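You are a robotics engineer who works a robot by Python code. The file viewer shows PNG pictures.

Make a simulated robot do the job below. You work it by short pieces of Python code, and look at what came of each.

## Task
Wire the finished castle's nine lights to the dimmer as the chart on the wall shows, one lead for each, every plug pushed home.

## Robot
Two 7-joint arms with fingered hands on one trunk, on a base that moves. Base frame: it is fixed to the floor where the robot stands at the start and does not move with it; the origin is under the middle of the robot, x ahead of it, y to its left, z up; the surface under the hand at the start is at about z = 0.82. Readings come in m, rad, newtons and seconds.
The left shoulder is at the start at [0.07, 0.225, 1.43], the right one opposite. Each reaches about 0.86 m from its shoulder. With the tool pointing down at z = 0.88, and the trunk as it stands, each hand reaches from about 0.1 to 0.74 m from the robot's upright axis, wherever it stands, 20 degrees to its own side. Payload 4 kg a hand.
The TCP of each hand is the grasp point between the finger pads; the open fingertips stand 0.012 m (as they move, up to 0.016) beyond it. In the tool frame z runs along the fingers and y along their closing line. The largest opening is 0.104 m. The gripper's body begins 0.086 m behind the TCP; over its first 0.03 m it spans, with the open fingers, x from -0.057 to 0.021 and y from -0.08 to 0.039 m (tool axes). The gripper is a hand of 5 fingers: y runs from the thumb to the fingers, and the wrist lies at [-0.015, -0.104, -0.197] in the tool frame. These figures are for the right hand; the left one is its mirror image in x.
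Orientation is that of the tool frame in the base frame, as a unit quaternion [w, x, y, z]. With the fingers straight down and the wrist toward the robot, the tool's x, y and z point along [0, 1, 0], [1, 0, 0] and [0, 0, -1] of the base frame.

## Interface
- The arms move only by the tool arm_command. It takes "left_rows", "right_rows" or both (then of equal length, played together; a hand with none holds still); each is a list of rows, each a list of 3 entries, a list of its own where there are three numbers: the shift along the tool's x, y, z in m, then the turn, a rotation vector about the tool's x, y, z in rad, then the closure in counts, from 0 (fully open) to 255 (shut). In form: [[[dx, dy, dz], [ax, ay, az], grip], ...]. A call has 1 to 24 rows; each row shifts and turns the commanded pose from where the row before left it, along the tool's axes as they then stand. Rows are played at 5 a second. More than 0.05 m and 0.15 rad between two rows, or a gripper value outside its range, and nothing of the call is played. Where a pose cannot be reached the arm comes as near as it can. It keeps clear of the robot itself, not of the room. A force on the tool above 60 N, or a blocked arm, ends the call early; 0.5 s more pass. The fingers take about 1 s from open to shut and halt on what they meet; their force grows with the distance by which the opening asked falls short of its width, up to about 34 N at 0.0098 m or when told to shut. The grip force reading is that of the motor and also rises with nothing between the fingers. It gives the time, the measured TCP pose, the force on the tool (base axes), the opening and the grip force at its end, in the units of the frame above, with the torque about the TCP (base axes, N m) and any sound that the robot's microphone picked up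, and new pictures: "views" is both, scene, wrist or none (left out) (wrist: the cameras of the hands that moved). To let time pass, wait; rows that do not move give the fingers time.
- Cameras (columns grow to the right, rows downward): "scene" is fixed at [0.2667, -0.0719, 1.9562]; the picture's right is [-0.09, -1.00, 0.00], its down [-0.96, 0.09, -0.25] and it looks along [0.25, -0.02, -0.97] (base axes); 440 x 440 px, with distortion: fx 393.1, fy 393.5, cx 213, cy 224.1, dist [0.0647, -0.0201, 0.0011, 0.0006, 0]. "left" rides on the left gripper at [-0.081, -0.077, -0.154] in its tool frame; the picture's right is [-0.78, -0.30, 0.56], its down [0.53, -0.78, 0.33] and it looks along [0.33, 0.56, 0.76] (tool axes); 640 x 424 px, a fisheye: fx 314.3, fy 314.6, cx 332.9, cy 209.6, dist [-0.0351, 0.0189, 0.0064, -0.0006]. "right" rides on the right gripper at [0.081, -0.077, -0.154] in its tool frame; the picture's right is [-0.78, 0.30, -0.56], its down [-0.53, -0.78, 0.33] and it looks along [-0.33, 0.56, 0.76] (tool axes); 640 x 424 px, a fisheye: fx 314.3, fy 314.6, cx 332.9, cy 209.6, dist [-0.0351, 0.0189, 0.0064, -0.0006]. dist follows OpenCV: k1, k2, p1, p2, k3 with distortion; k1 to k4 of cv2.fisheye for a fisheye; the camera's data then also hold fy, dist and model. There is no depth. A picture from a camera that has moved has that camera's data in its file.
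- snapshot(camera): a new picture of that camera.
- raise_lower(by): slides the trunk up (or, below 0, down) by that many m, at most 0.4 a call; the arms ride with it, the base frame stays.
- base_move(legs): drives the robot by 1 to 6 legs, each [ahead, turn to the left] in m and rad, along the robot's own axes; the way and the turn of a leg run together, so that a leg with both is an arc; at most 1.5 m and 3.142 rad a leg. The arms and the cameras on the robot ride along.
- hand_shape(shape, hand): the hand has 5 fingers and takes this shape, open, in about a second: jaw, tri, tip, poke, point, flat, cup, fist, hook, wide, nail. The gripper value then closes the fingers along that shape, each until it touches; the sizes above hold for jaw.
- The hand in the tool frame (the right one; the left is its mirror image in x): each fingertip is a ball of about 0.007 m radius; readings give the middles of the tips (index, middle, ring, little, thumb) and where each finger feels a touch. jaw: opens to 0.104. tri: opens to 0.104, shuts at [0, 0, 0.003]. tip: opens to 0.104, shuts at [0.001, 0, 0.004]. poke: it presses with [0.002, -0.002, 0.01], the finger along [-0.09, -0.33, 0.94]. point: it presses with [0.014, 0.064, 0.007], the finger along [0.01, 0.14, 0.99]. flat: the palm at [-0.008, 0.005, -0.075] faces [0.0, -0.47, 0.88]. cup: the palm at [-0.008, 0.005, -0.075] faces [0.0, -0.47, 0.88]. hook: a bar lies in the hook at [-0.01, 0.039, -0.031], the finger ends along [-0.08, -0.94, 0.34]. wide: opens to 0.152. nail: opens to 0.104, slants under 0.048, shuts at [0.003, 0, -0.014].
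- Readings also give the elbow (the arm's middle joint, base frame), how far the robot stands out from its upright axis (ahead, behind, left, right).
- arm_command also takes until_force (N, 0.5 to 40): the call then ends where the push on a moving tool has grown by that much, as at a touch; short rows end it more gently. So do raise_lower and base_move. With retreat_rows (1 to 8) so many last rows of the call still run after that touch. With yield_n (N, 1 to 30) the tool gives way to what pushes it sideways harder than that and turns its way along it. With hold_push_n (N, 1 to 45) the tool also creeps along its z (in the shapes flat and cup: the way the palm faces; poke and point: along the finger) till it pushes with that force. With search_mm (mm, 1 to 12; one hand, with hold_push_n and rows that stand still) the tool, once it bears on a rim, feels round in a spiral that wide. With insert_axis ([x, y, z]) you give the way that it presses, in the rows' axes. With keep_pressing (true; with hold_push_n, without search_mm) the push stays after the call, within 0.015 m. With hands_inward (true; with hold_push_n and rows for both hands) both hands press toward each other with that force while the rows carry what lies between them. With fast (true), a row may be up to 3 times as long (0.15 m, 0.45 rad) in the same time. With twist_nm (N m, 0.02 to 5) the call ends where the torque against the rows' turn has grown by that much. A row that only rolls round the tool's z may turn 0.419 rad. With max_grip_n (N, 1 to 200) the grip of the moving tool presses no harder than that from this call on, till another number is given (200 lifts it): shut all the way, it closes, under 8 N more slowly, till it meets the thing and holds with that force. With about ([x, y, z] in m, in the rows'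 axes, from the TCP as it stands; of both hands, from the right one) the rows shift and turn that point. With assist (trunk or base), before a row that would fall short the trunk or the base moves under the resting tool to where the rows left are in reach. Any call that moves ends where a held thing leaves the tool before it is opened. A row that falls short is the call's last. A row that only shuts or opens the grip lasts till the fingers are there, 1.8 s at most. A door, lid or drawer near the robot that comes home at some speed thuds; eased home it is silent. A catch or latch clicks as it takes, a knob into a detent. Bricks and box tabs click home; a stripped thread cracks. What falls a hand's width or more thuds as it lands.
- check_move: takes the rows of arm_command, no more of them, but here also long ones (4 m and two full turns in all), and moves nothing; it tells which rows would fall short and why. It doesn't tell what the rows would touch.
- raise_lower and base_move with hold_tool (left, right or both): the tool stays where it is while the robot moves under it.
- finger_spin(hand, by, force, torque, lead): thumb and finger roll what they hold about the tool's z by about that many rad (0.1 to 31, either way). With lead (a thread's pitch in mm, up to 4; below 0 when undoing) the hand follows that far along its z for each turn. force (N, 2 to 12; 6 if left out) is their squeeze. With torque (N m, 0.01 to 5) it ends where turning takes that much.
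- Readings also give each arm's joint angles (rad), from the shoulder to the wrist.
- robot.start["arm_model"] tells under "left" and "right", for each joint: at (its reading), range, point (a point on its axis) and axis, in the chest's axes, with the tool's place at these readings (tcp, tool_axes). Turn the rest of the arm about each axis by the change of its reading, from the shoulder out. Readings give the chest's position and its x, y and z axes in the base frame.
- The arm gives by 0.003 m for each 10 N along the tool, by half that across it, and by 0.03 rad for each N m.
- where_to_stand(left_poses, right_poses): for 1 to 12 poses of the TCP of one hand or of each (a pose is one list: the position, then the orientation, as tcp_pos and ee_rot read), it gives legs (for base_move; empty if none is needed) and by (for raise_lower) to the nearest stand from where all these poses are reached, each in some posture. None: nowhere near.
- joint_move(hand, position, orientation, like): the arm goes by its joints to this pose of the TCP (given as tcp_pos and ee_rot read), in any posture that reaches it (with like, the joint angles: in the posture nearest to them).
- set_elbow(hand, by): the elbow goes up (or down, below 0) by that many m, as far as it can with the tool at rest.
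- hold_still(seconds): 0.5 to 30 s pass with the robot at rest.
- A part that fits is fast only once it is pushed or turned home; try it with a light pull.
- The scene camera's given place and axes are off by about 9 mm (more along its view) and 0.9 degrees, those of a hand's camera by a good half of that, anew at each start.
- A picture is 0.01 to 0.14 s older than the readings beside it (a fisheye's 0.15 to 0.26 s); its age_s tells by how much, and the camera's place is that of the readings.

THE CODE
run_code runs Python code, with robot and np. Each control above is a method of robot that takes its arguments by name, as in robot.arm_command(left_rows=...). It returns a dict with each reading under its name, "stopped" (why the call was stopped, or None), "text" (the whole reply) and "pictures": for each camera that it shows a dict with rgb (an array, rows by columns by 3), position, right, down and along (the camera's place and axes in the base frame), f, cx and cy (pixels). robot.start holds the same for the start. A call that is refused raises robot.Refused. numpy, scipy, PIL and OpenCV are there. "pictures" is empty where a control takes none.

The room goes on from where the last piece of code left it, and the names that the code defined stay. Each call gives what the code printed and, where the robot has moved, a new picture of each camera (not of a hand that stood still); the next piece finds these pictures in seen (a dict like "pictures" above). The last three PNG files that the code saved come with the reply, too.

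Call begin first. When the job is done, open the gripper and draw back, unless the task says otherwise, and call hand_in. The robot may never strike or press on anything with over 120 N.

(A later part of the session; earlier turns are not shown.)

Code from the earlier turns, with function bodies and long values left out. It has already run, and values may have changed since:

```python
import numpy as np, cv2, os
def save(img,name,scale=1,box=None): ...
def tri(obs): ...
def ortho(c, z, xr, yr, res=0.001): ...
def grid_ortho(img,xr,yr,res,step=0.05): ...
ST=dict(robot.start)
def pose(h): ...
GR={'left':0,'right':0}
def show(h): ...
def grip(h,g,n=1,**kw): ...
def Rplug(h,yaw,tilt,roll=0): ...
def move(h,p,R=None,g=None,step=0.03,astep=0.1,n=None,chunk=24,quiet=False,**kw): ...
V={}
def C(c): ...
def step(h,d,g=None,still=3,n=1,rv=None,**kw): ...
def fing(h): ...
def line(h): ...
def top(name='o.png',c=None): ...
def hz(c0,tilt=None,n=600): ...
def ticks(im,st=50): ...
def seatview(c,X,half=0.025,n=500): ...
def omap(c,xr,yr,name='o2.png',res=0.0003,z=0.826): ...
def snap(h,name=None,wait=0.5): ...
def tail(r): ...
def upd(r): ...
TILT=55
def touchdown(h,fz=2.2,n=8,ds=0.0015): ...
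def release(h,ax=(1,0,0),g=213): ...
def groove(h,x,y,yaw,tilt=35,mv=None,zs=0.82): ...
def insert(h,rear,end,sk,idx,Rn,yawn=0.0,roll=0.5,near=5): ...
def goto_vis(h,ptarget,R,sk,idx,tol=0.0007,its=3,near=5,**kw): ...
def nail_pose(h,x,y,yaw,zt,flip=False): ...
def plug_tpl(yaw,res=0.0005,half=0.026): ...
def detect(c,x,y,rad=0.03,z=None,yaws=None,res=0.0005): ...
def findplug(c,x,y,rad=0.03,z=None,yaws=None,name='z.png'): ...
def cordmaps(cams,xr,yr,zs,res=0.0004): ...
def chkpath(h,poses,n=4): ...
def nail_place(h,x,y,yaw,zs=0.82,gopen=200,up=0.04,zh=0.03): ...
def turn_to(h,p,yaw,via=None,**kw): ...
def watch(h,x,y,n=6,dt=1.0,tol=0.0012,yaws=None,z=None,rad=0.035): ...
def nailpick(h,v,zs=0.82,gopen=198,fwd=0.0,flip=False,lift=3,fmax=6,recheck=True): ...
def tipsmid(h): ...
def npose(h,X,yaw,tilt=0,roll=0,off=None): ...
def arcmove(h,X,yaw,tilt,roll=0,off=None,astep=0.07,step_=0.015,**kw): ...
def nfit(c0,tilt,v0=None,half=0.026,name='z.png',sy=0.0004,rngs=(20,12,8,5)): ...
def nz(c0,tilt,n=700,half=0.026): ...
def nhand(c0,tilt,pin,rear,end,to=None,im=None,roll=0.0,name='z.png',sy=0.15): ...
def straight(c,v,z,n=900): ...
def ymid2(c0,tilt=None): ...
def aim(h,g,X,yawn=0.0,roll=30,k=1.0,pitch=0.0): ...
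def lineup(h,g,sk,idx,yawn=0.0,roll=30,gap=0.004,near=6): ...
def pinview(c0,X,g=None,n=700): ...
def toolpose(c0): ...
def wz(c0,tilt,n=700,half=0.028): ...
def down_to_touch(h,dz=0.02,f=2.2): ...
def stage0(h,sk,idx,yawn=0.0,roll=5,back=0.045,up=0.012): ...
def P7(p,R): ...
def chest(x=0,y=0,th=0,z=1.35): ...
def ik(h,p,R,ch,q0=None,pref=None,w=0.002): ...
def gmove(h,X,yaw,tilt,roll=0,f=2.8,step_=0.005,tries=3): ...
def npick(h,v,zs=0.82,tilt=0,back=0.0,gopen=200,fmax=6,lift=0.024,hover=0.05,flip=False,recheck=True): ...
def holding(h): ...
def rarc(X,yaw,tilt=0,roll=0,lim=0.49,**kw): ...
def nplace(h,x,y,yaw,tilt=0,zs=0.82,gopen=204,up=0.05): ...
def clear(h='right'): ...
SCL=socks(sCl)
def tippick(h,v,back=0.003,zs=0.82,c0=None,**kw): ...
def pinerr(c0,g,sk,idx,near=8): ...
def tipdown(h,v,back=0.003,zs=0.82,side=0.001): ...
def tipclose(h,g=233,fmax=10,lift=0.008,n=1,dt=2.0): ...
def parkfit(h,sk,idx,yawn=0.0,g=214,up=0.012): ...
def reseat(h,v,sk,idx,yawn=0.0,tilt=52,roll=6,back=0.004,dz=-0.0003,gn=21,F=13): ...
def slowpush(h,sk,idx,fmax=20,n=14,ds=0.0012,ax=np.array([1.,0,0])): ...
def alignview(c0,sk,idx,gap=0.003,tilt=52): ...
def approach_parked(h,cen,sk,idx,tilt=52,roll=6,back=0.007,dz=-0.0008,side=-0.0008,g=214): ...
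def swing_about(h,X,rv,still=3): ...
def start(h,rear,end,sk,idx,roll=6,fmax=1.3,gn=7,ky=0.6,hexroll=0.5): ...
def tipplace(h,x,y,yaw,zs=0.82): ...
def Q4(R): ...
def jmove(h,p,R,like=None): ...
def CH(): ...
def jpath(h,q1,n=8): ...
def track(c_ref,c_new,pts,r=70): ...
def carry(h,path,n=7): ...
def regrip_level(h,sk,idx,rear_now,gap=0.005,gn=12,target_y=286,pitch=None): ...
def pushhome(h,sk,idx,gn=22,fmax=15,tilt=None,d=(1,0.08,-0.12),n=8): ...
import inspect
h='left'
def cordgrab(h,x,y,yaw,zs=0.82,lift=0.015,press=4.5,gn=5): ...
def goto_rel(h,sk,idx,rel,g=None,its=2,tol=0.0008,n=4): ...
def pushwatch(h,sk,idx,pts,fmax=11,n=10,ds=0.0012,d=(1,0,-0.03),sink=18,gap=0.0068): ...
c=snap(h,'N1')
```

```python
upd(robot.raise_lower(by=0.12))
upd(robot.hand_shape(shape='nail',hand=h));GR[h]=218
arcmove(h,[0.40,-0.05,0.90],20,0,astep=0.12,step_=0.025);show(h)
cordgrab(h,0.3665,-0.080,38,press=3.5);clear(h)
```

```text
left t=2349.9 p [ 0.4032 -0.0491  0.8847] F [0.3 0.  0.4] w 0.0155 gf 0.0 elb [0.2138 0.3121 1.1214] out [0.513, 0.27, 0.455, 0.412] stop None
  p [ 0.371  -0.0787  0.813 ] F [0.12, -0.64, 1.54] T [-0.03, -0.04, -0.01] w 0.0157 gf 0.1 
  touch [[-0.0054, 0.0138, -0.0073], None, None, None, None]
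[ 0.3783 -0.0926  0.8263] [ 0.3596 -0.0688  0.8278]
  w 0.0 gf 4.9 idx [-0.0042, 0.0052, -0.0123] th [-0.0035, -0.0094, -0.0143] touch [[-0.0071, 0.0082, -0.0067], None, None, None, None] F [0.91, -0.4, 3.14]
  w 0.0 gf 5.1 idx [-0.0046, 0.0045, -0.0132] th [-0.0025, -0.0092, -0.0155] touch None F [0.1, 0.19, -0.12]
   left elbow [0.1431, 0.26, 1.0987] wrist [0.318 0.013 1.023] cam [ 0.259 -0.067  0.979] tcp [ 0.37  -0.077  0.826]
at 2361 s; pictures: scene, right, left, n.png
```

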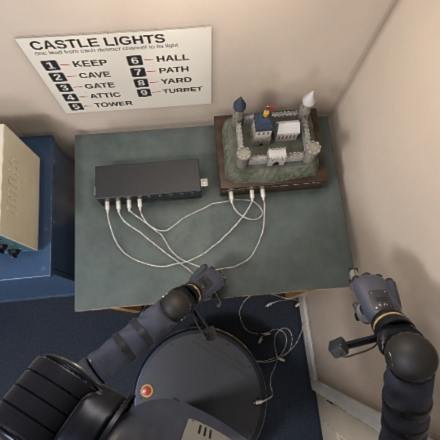

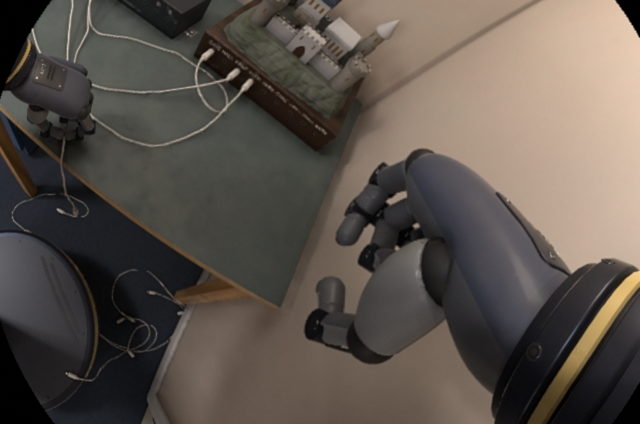

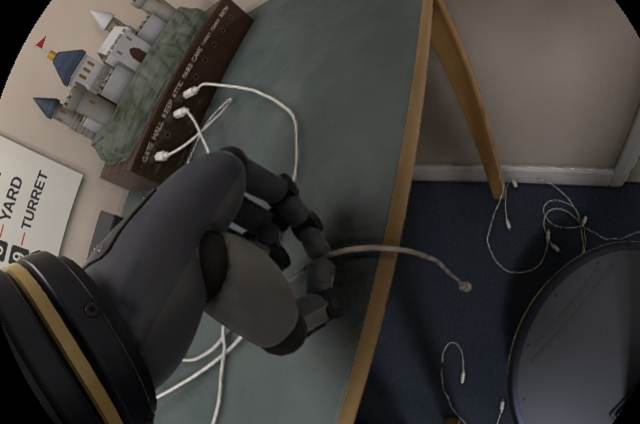

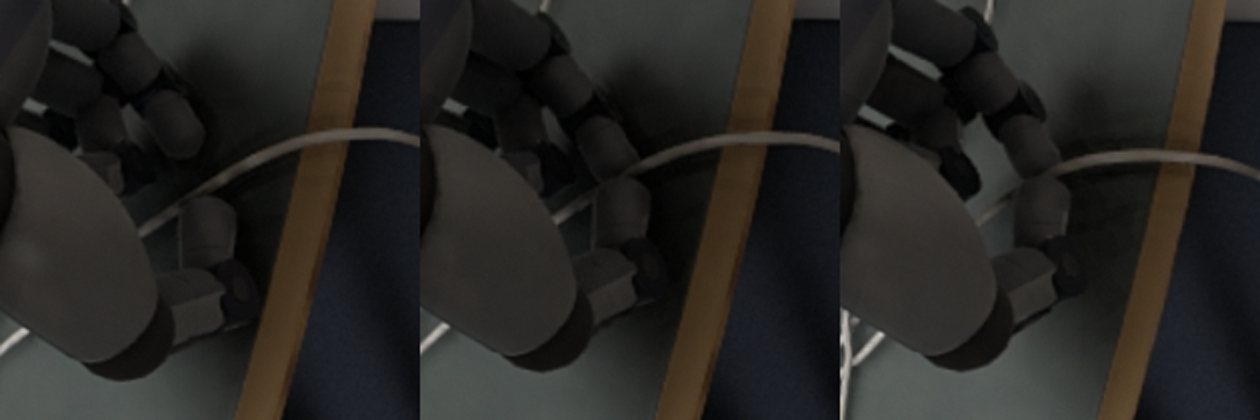

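```python
gmove(h,[0.368,-0.06,0.90],38,0,step_=0.008);c1=snap(h,wait=0)
gmove(h,[0.40,-0.02,1.00],38,0,step_=0.008);c2=snap(h,wait=0.5);clear(h)
save(np.hstack([c1['rgb'],c2['rgb']]),'n.png')
```

```text
left elbow [0.1863, 0.3306, 1.1278] wrist [0.35  0.074 1.184] cam [ 0.291 -0.006  1.141] tcp [ 0.402 -0.017  0.987]
at 2373 s; pictures: scene, left, n.png
```

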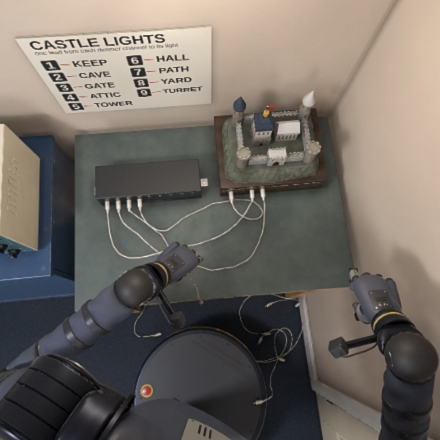

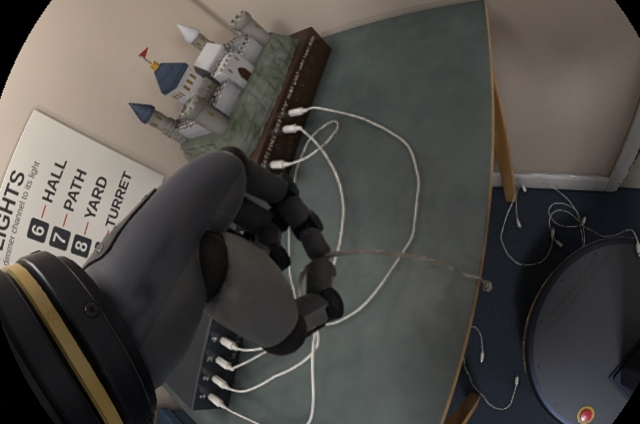

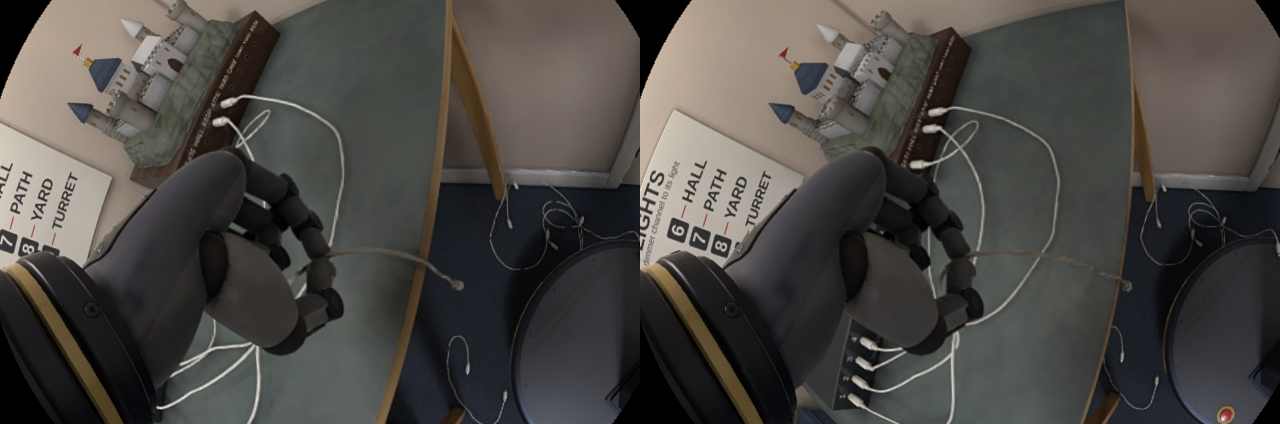

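```python
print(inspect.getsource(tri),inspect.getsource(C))
cs=snap('scene',wait=0);cr=snap('right',wait=0)
try: print(tri([(C(cs),(199,300)),(C(c2),(487,286))]))
except Exception as e: print(e)
save(np.hstack([cr['rgb'][:260,:260]]),'n.png',3)
```

```text
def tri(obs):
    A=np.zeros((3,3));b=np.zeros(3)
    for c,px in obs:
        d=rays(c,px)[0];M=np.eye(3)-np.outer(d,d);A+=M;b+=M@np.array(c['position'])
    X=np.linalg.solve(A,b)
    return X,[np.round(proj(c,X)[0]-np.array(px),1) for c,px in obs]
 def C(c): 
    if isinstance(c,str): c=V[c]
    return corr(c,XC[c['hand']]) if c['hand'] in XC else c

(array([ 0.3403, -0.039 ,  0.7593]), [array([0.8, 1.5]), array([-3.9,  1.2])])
at 2376 s; pictures: n.png
```

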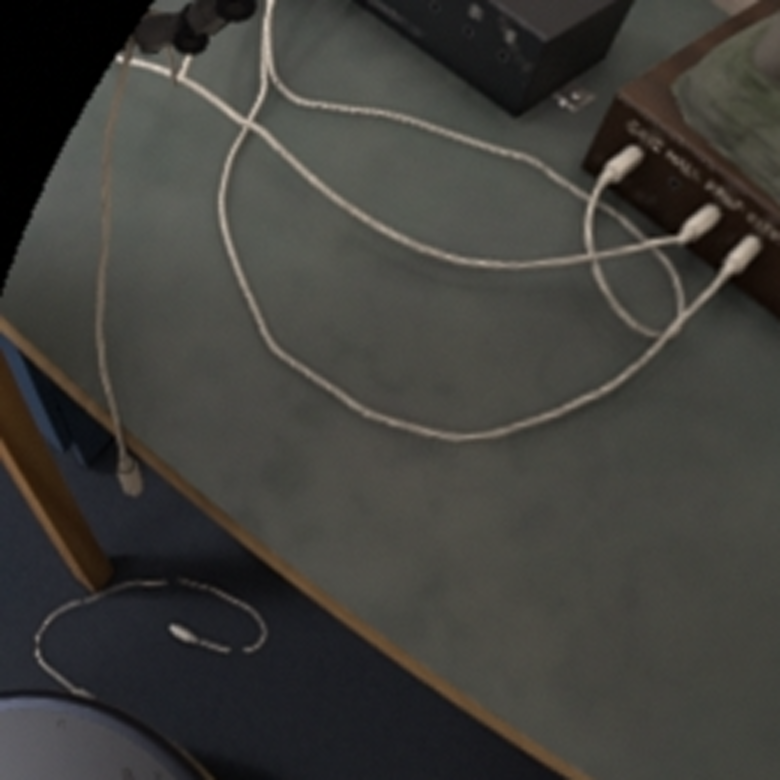

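```python
gmove(h,[0.39,0.015,1.095],38,0,step_=0.008);clear(h)
gmove(h,[0.50,-0.035,1.095],38,0,step_=0.01);clear(h)
c2=snap(h,wait=1.0);cr=snap('right',wait=0);save(np.hstack([cr['rgb'][:260,:260]]),'n.png',3)
```

```text
!! left hand out of reach, approached as far as the arm can: row 8 (row 8: joint 4 at its end (1 is at the shoulder); short by 0.007 m and 0.0 rad)
   left elbow [0.1944, 0.3438, 1.1408] wrist [0.346 0.092 1.235] cam [0.287 0.011 1.192] tcp [ 0.398 -0.     1.038]
   left elbow [0.3065, 0.2896, 1.1289] wrist [0.451 0.057 1.277] cam [ 0.392 -0.023  1.234] tcp [ 0.503 -0.033  1.08 ]
at 2389 s; pictures: scene, left, n.png
```

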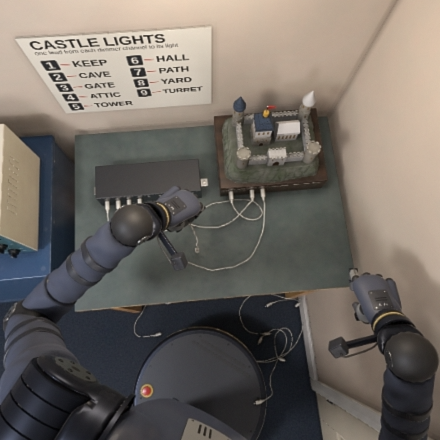

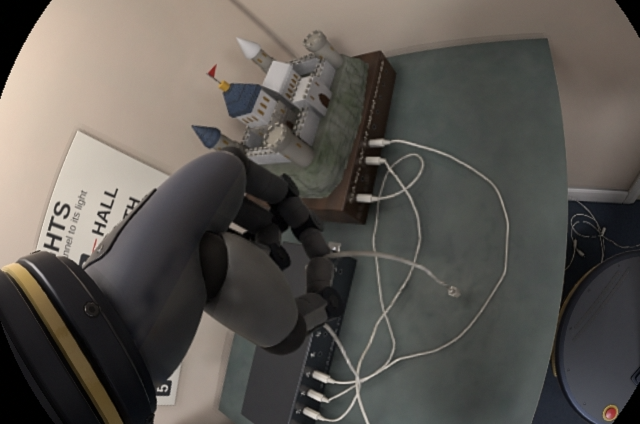

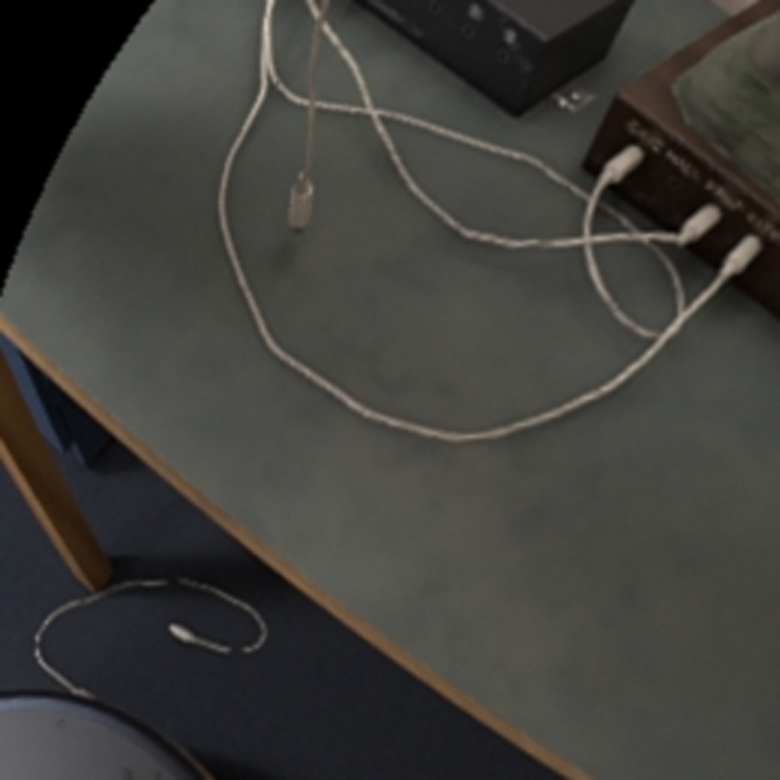

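```python
gmove(h,[0.545,-0.085,1.075],50,0,step_=0.008)
gmove(h,[0.50,-0.06,1.03],60,0,step_=0.006)
gmove(h,[0.41,-0.01,0.93],75,0,step_=0.008)
gmove(h,[0.375,0.02,0.86],80,0,step_=0.008);clear(h)
upd(robot.hold_still(seconds=1));top()
```

```text
left elbow [0.0937, 0.2926, 1.1219] wrist [0.277 0.054 1.044] cam [ 0.287 -0.045  1.001] tcp [0.376 0.021 0.846]
at 2411 s; pictures: scene, left, o.png
```

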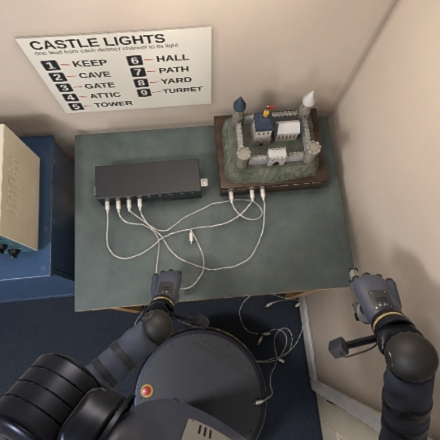

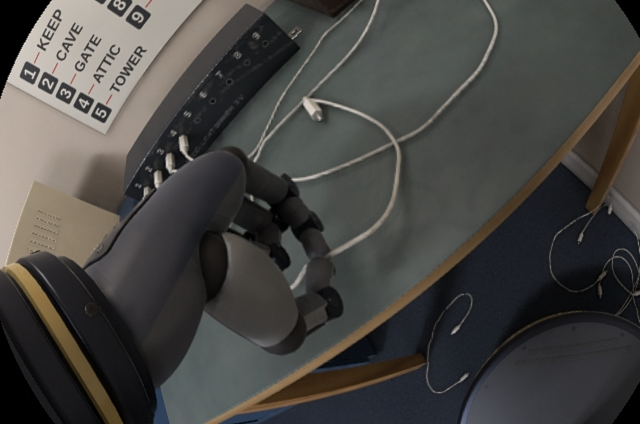

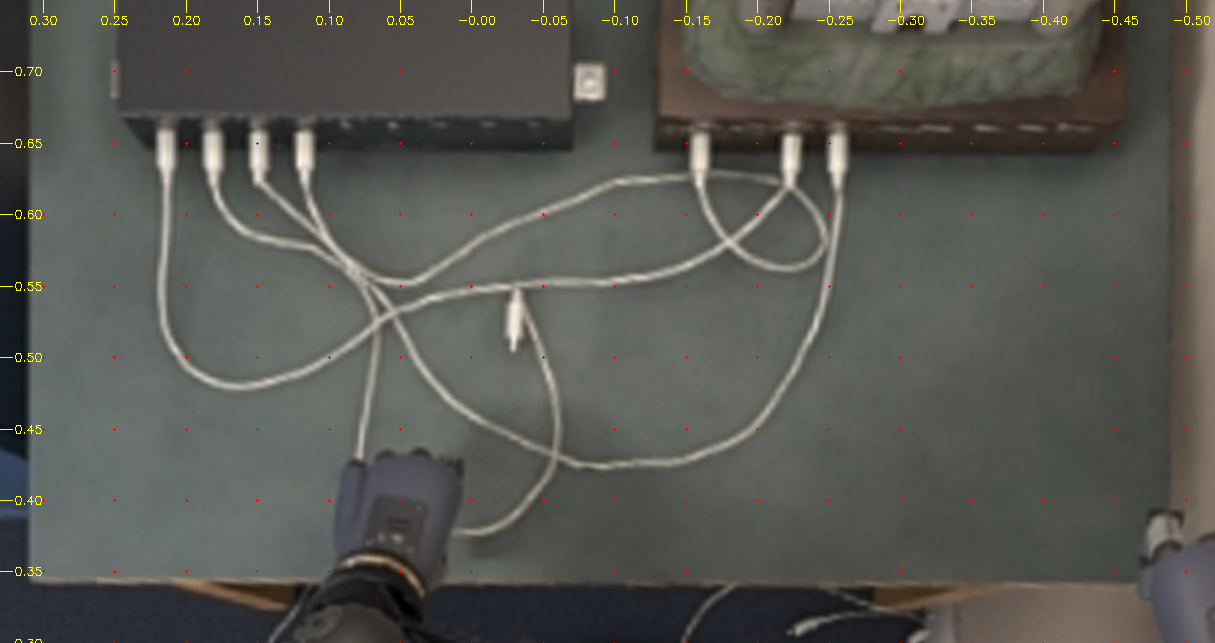

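```python
def crop(xr,yr,res=0.0005):
    cs=snap('scene',wait=0);return grid_ortho(ortho(C(cs),0.823,xr,yr,res),xr,yr,res)
ims=[]
for X in ([0.378,0.07,0.865],[0.38,0.10,0.865]):
    gmove(h,X,80,0,step_=0.006);ims.append(crop((0.34,0.62),(-0.15,0.15)))
save(np.hstack(ims),'o.png')
```

```text
at 2420 s; pictures: scene, left, o.png
```

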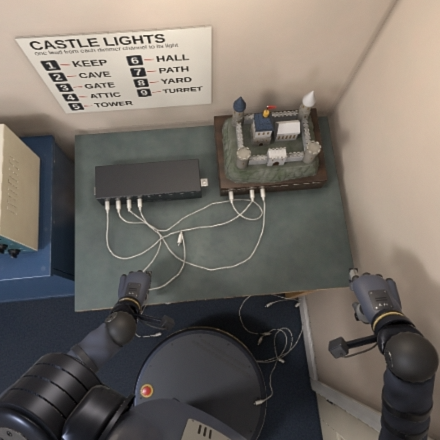

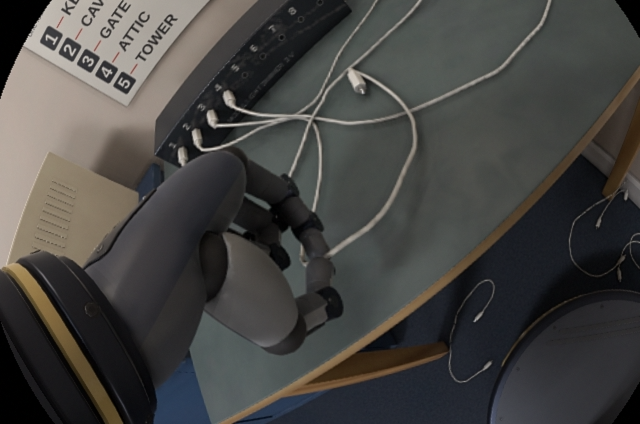

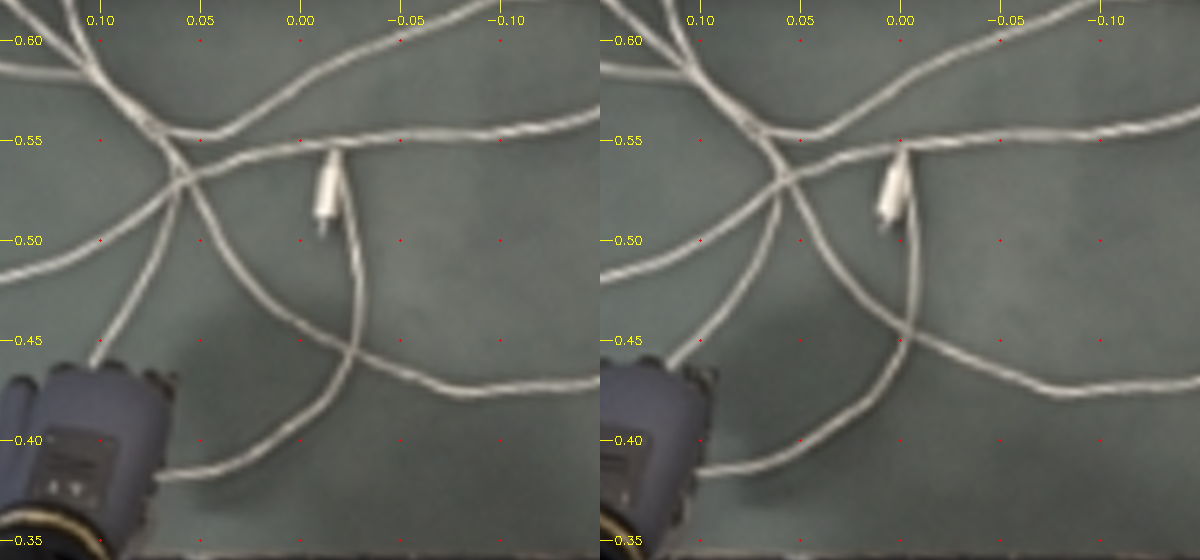

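```python
print(chkpath(h,[([0.45,0.03,0.98],Rplug(h,100,0,0)),([0.50,-0.04,1.075],Rplug(h,125,0,0)),([0.37,0.05,0.85],Rplug(h,130,0,0))])[:260])
gmove(h,[0.45,0.03,0.98],100,0,step_=0.01)
gmove(h,[0.495,-0.04,1.09],125,0,step_=0.01);clear(h)
c2=snap(h,wait=1.5);cr=snap('right',wait=0);save(np.hstack([cr['rgb'][:260,:260]]),'n.png',3)
```

```text
every row is in reach
left fingertips at the last pose, as now bent (base frame): [[0.376, 0.049, 0.862], [0.362, 0.055, 0.906], [0.35, 0.066, 0.913], [0.342, 0.074, 0.919], [0.365, 0.042, 0.864]]
   left elbow [0.2157, 0.0747, 1.0825] wrist [ 0.4   -0.084  1.273] cam [ 0.477 -0.148  1.231] tcp [ 0.493 -0.038  1.076]
at 2438 s; pictures: scene, left, n.png
```

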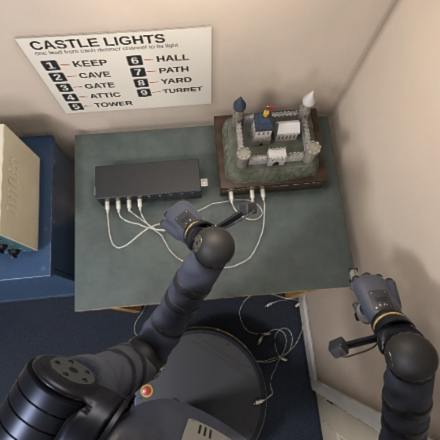

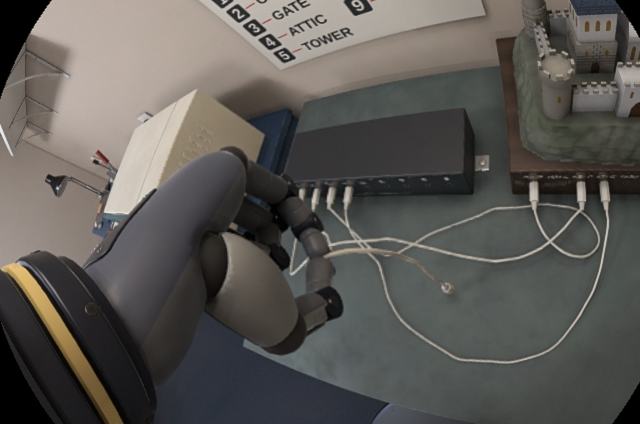

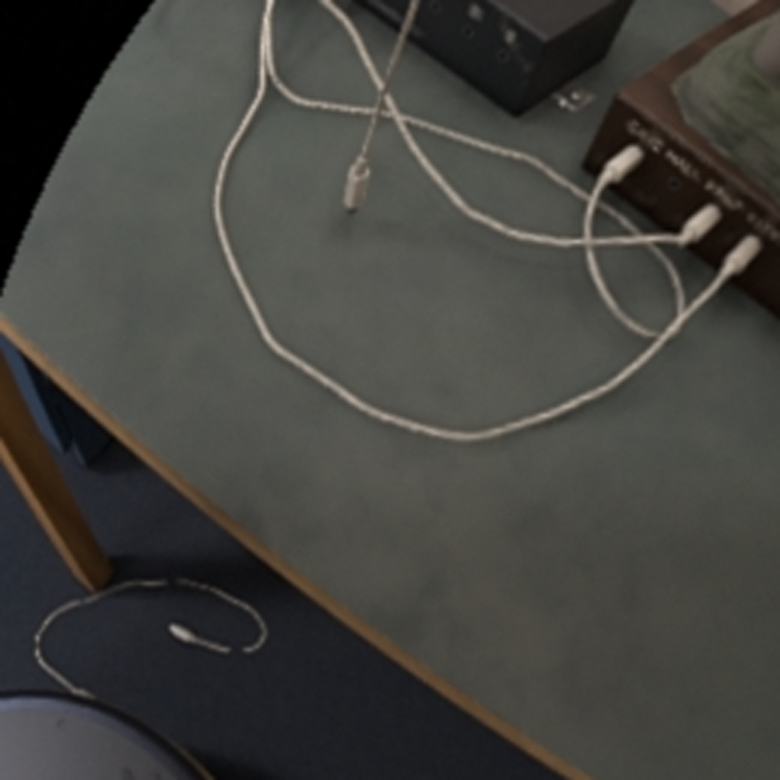

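```python
X,e=tri([(C(cr),(357/3,187/3)),(C(c2),(447,288))]);print(X,e)
P0=np.array([0.495,-0.04,1.09]);gap=X[2]-0.021-0.82;print('gap',gap)
P1=P0+np.r_[np.array([0.515,-0.10])-X[:2],-max(0,gap-0.004)];print(P1)
gmove(h,P1,125,0,step_=0.008);upd(robot.hold_still(seconds=1))
u=np.array([-np.cos(np.radians(-35)),-np.sin(np.radians(-35)),0])
ims=[]
for a,dz in ((0.05,0.025),(0.10,0.07),(0.15,0.14)):
    gmove(h,P1+u*a-[0,0,dz],125,0,step_=0.007);ims.append(snap('right',wait=0)['rgb'][:200,:220])
save(np.hstack(ims),'n.png',2)
```

```text
[ 0.5076 -0.0564  0.8484] [array([-1.2, -0.5]), array([ 1.7, -0.6])]
gap 0.007367960478982694
[ 0.5024 -0.0836  1.0866]
at 2456 s; pictures: scene, left, n.png
```

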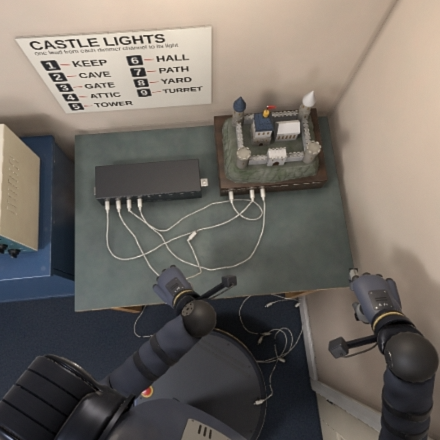

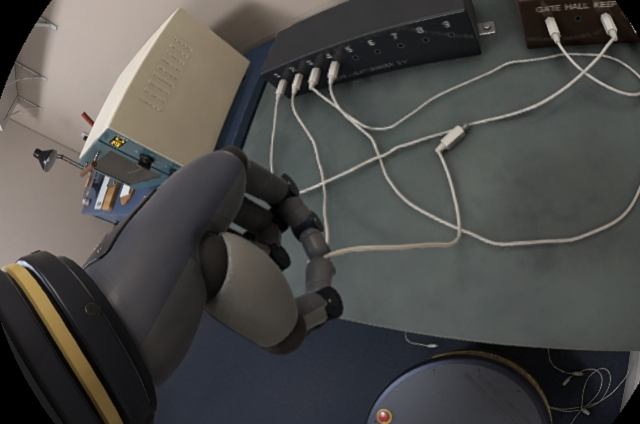

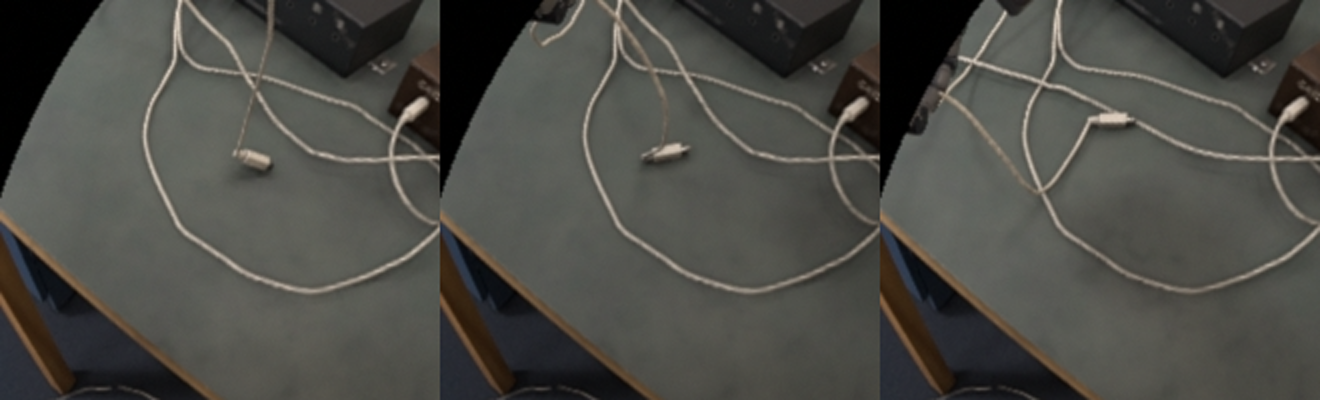

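```python
gmove(h,[0.375,0.055,0.875],125,0,step_=0.007)
gmove(h,[0.378,0.07,0.832],120,0,step_=0.005)
im0=crop((0.34,0.62),(-0.15,0.15))
grip(h,205,2);upd(robot.hold_still(seconds=0.6))
move(h,pose(h)[0]+[0,0,0.07],step=0.012,quiet=True)
arcmove(h,[0.46,0.0,0.92],50,0,astep=0.14,step_=0.03)
upd(robot.hand_shape(shape='tip',hand=h));GR[h]=206
upd(robot.raise_lower(by=-0.12,hold_tool='left'))
move(h,[0.48,-0.01,0.91],Rplug(h,-20,35,10),g=206,step=0.025,astep=0.13);clear(h)
c,d,still=watch(h,0.52,-0.03,n=4)
omap(c,(0.43,0.59),(-0.11,0.05),res=0.0003);save(im0,'o.png')
```

```text
left t=2481.0 p [ 0.4813 -0.0099  0.9097] F [ 0.4 -0.3  0.3] w 0.0206 gf 0.1 elb [0.39   0.3876 1.1913] out [0.513, 0.27, 0.616, 0.411] stop None
   left elbow [0.39, 0.3876, 1.1913] wrist [0.411 0.094 1.094] cam [0.357 0.102 1.   ] tcp [ 0.481 -0.01   0.91 ]
  t 2482 match 0.57 0.5225 -0.0645 102
  t 2484 match 0.83 0.5250 -0.0845 -90
  t 2485 match 0.87 0.5245 -0.0835 -90
at 2486 s; pictures: scene, right, left, o2.png, o.png
```

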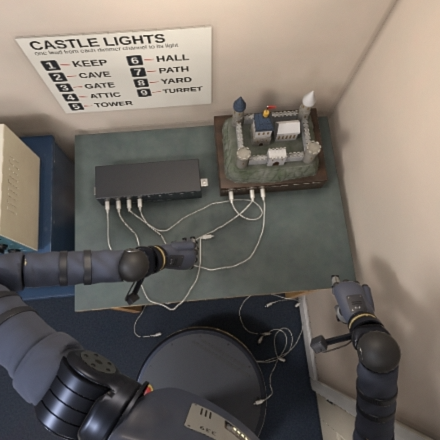

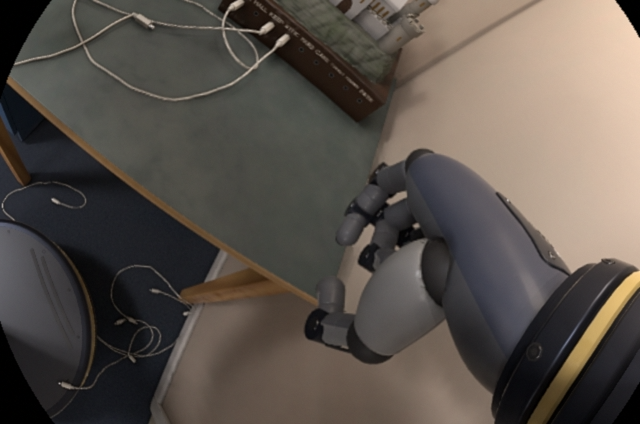

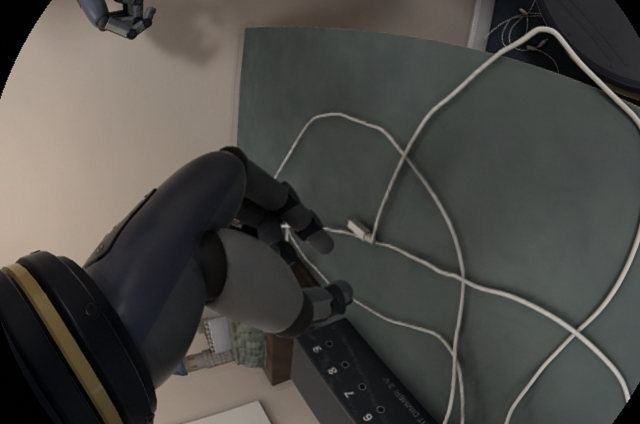

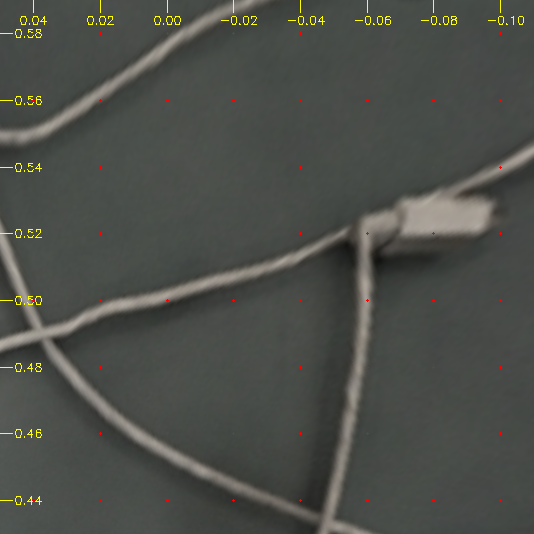

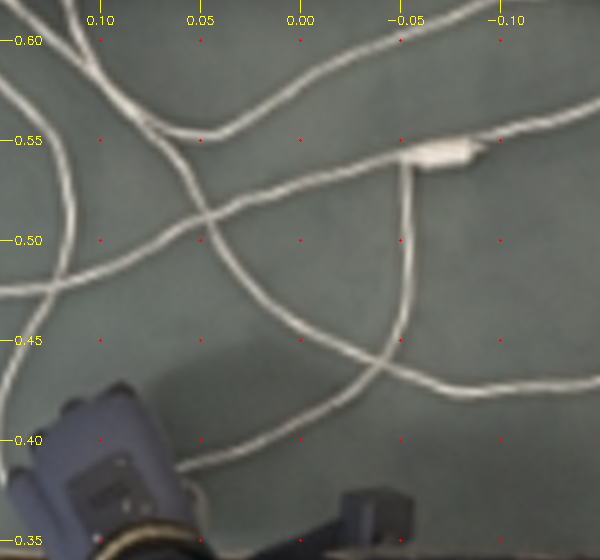

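```python
move(h,[0.485,-0.05,0.89],Rplug(h,-3,8,0),step=0.025,astep=0.13,quiet=True)
upd(robot.hand_shape(shape='nail',hand=h));GR[h]=218
arcmove(h,[0.49,-0.058,0.85],-3,0,astep=0.12)
c=snap(h,'N1');omap(c,(0.43,0.59),(-0.13,0.03),res=0.0003,z=0.823)
```

```text
at 2494 s; pictures: scene, left, o2.png
```

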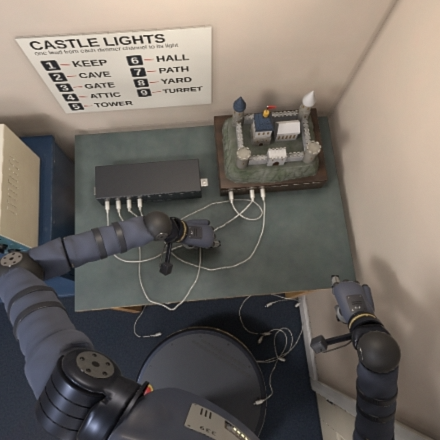

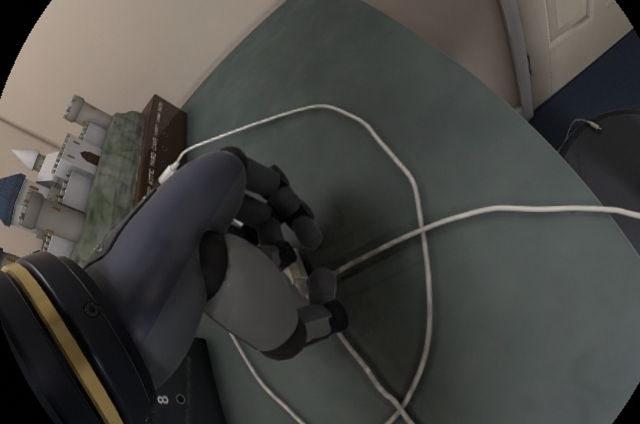

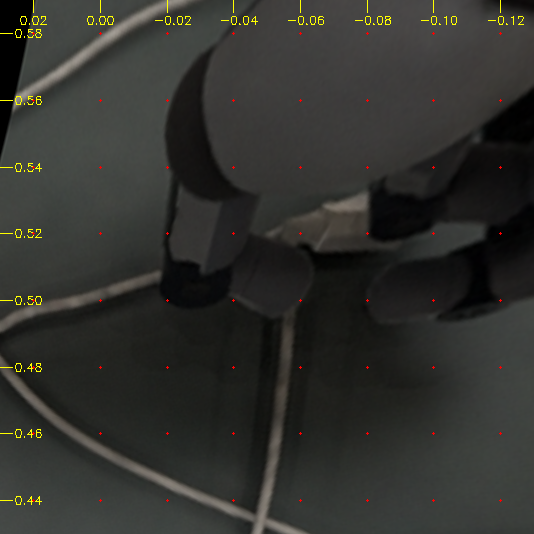

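```python
cordgrab(h,0.488,-0.0555,-4,press=3.5);clear(h)
gmove(h,[0.48,-0.075,0.872],-10,0,step_=0.007)
gmove(h,[0.505,-0.185,0.872],-15,0,step_=0.009)
gmove(h,[0.49,-0.18,0.842],-15,0,step_=0.006)
gmove(h,[0.46,-0.168,0.834],-15,0,step_=0.005);clear(h)
save(crop((0.32,0.64),(-0.3,0.2)),'o.png')
```

```text
p [ 0.4917 -0.0568  0.8128] F [-0.02, -0.23, 2.06] T [-0.04, -0.01, 0.01] w 0.0143 gf 0.1 
  touch [[-0.0074, 0.01, -0.0059], None, None, None, None]
[ 0.4872 -0.0722  0.8259] [ 0.4909 -0.0416  0.8271]
  w 0.0 gf 5.6 idx [-0.0054, 0.0031, -0.0147] th [-0.0035, -0.0084, -0.0154] touch [[-0.0085, 0.0072, -0.0073], None, None, None, None] F [0.13, -1.19, 3.52]
  w 0.0 gf 5.2 idx [-0.0047, 0.0037, -0.0131] th [-0.0035, -0.0084, -0.0154] touch None F [0.16, 0.37, 0.21]
   left elbow [0.4082, 0.3207, 1.1125] wrist [0.514 0.045 1.023] cam [0.416 0.025 0.981] tcp [ 0.491 -0.056  0.826]
   left elbow [0.4181, 0.2234, 1.0663] wrist [ 0.503 -0.072  1.018] cam [ 0.403 -0.073  0.975] tcp [ 0.462 -0.168  0.822]
at 2519 s; pictures: scene, left, n.png, o.png
```

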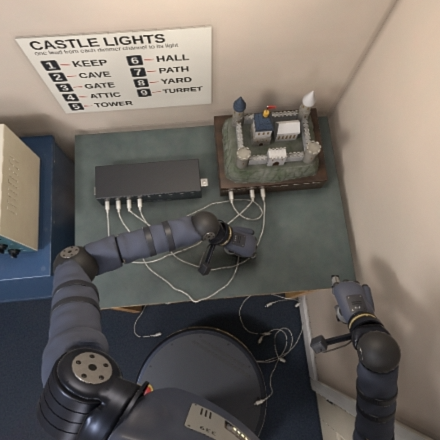

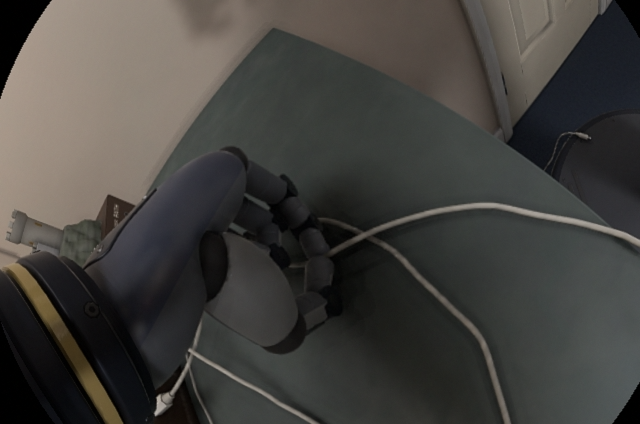

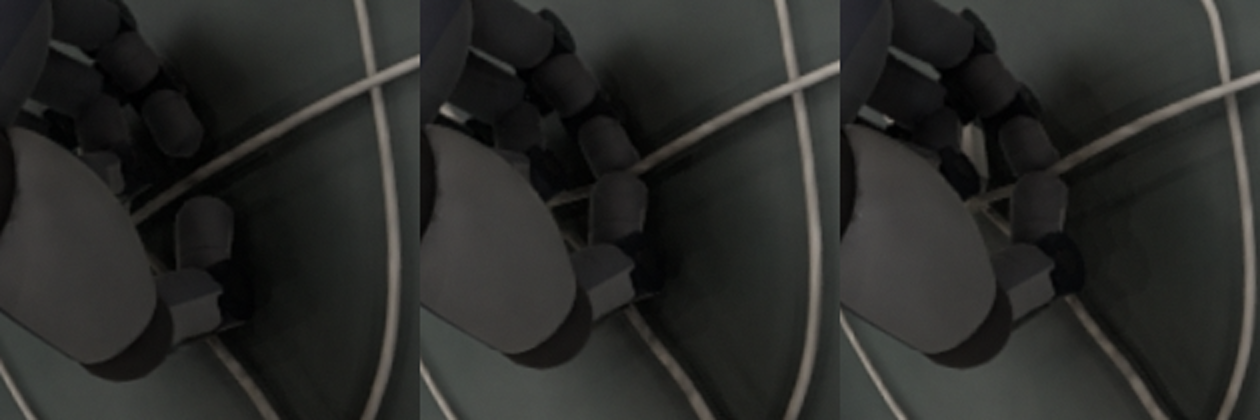

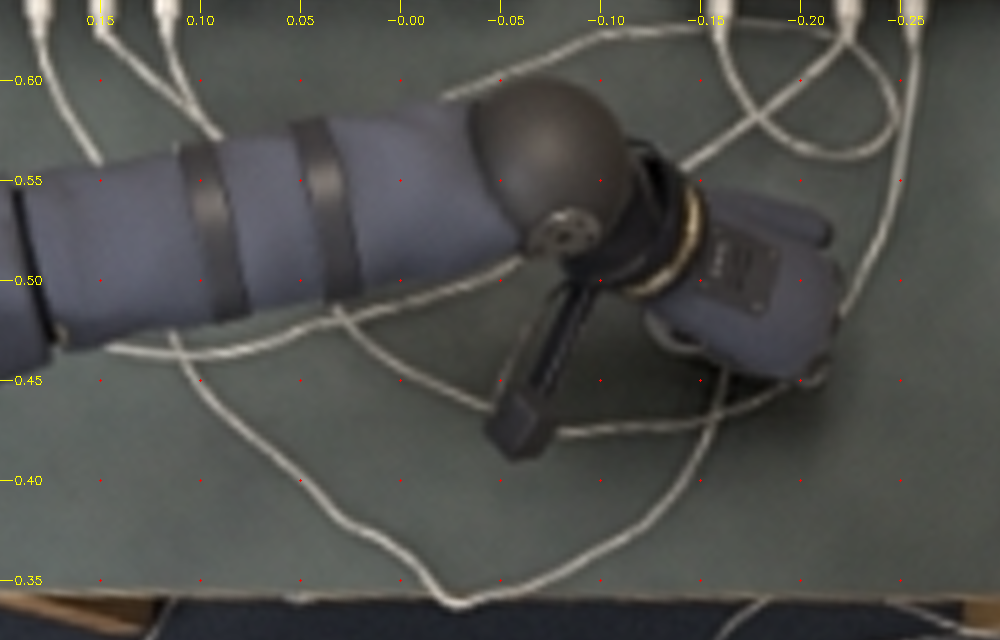

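```python
gmove(h,[0.46,-0.168,0.828],-15,0,step_=0.003)
grip(h,205,2);upd(robot.hold_still(seconds=0.6))
move(h,pose(h)[0]+[-0.01,0,0.06],step=0.012,quiet=True)
upd(robot.hand_shape(shape='tip',hand=h));GR[h]=206
move(h,[0.47,-0.15,0.90],Rplug(h,-25,35,10),g=206,step=0.025,astep=0.13);clear(h)
c,d,still=watch(h,0.495,-0.19,n=4)
omap(c,(0.42,0.56),(-0.26,-0.11),res=0.0003)
```

```text
left t=2529.9 p [ 0.4713 -0.1512  0.901 ] F [ 0.   0.4 -1.1] w 0.0231 gf 2.4 elb [0.4185 0.2701 1.0889] out [0.512, 0.27, 0.539, 0.411] stop None
   left elbow [0.4185, 0.2701, 1.0889] wrist [ 0.412 -0.041  1.086] cam [ 0.358 -0.029  0.992] tcp [ 0.471 -0.151  0.901]
  t 2531 match 0.86 0.5120 -0.1860 -6
  t 2532 match 0.85 0.5125 -0.1845 0
  t 2534 match 0.86 0.5125 -0.1835 0
at 2535 s; pictures: scene, left, o2.png
```

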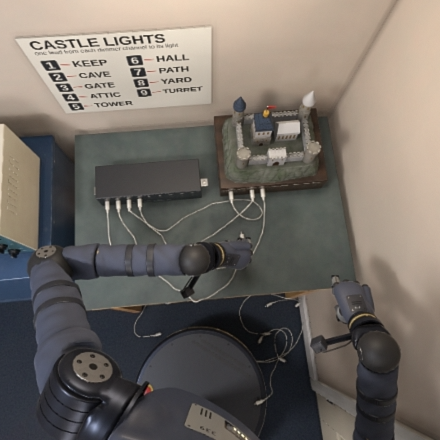

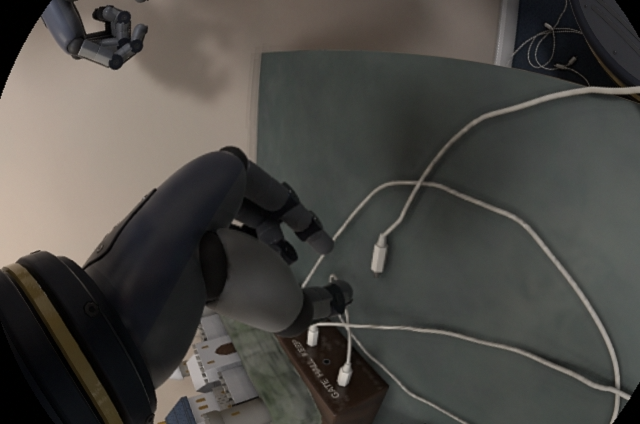

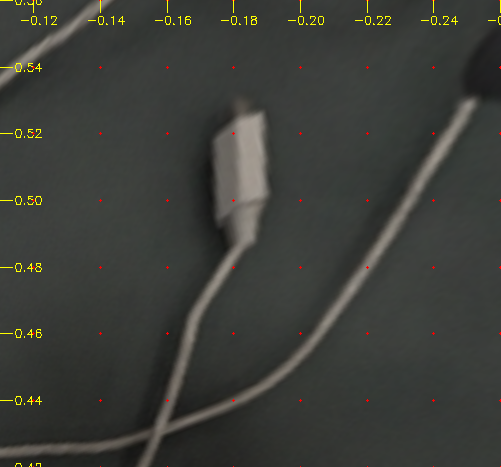

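```python
def tippick(h,v,back=0.006,gn=10):
    if not tipdown(h,v,back=back): return False
    touchdown(h,2.8,n=3,ds=0.001)
    ims=[ticks(hz(snap(h,'pre',wait=0))[0])]
    grip(h,226,2,max_grip_n=gn);grip(h,241,2);line(h)
    step(h,[0,0,0.010],n=4,still=3);line(h);fing(h);ims.append(ticks(hz(snap(h,'held',wait=0))[0]))
    save(np.hstack(ims),'n.png');return holding(h)
v=np.array([d[1],d[2],0.8265,np.radians(d[3]),0,0])
if tippick(h,v):
    carry(h,[([0.51,-0.19,0.88],Rplug(h,-5,52,6)),([0.55,-0.27,0.89],Rplug(h,-5,52,6)),(SCL[5]+[-0.055,0,0.012],Rplug(h,0,TILT,0))])
```

```text
plug [ 0.5077 -0.1764  0.8265] [ 5.6  0.  28.6] n [38] med 0.84
  p [ 0.5001 -0.1754  0.8311] F [-0.15, -0.39, 0.11] T [0.01, 0.01, 0.01] w 0.019 gf 0.1 
  p [ 0.5001 -0.1764  0.8307] F [-0.12, 0.06, -0.12] T [-0.01, 0.01, 0.02] w 0.019 gf 0.0 
  p [ 0.5    -0.1759  0.8305] F [0.16, 0.39, 1.35] T [0.0, -0.01, -0.02] w 0.019 gf 0.0 
  p [ 0.5    -0.1759  0.8304] F [0.37, 0.22, 2.71] T [0.03, -0.02, -0.02] w 0.0201 gf 0.1 
  tips [ 0.5043 -0.192   0.8272] [ 0.5016 -0.1576  0.83  ] [[-0.0036, 0.019, 0.0119], None, None, None, [-0.0032, -0.021, 0.0119]]
at 2548 s; pictures: scene, left, f.png, z.png
```

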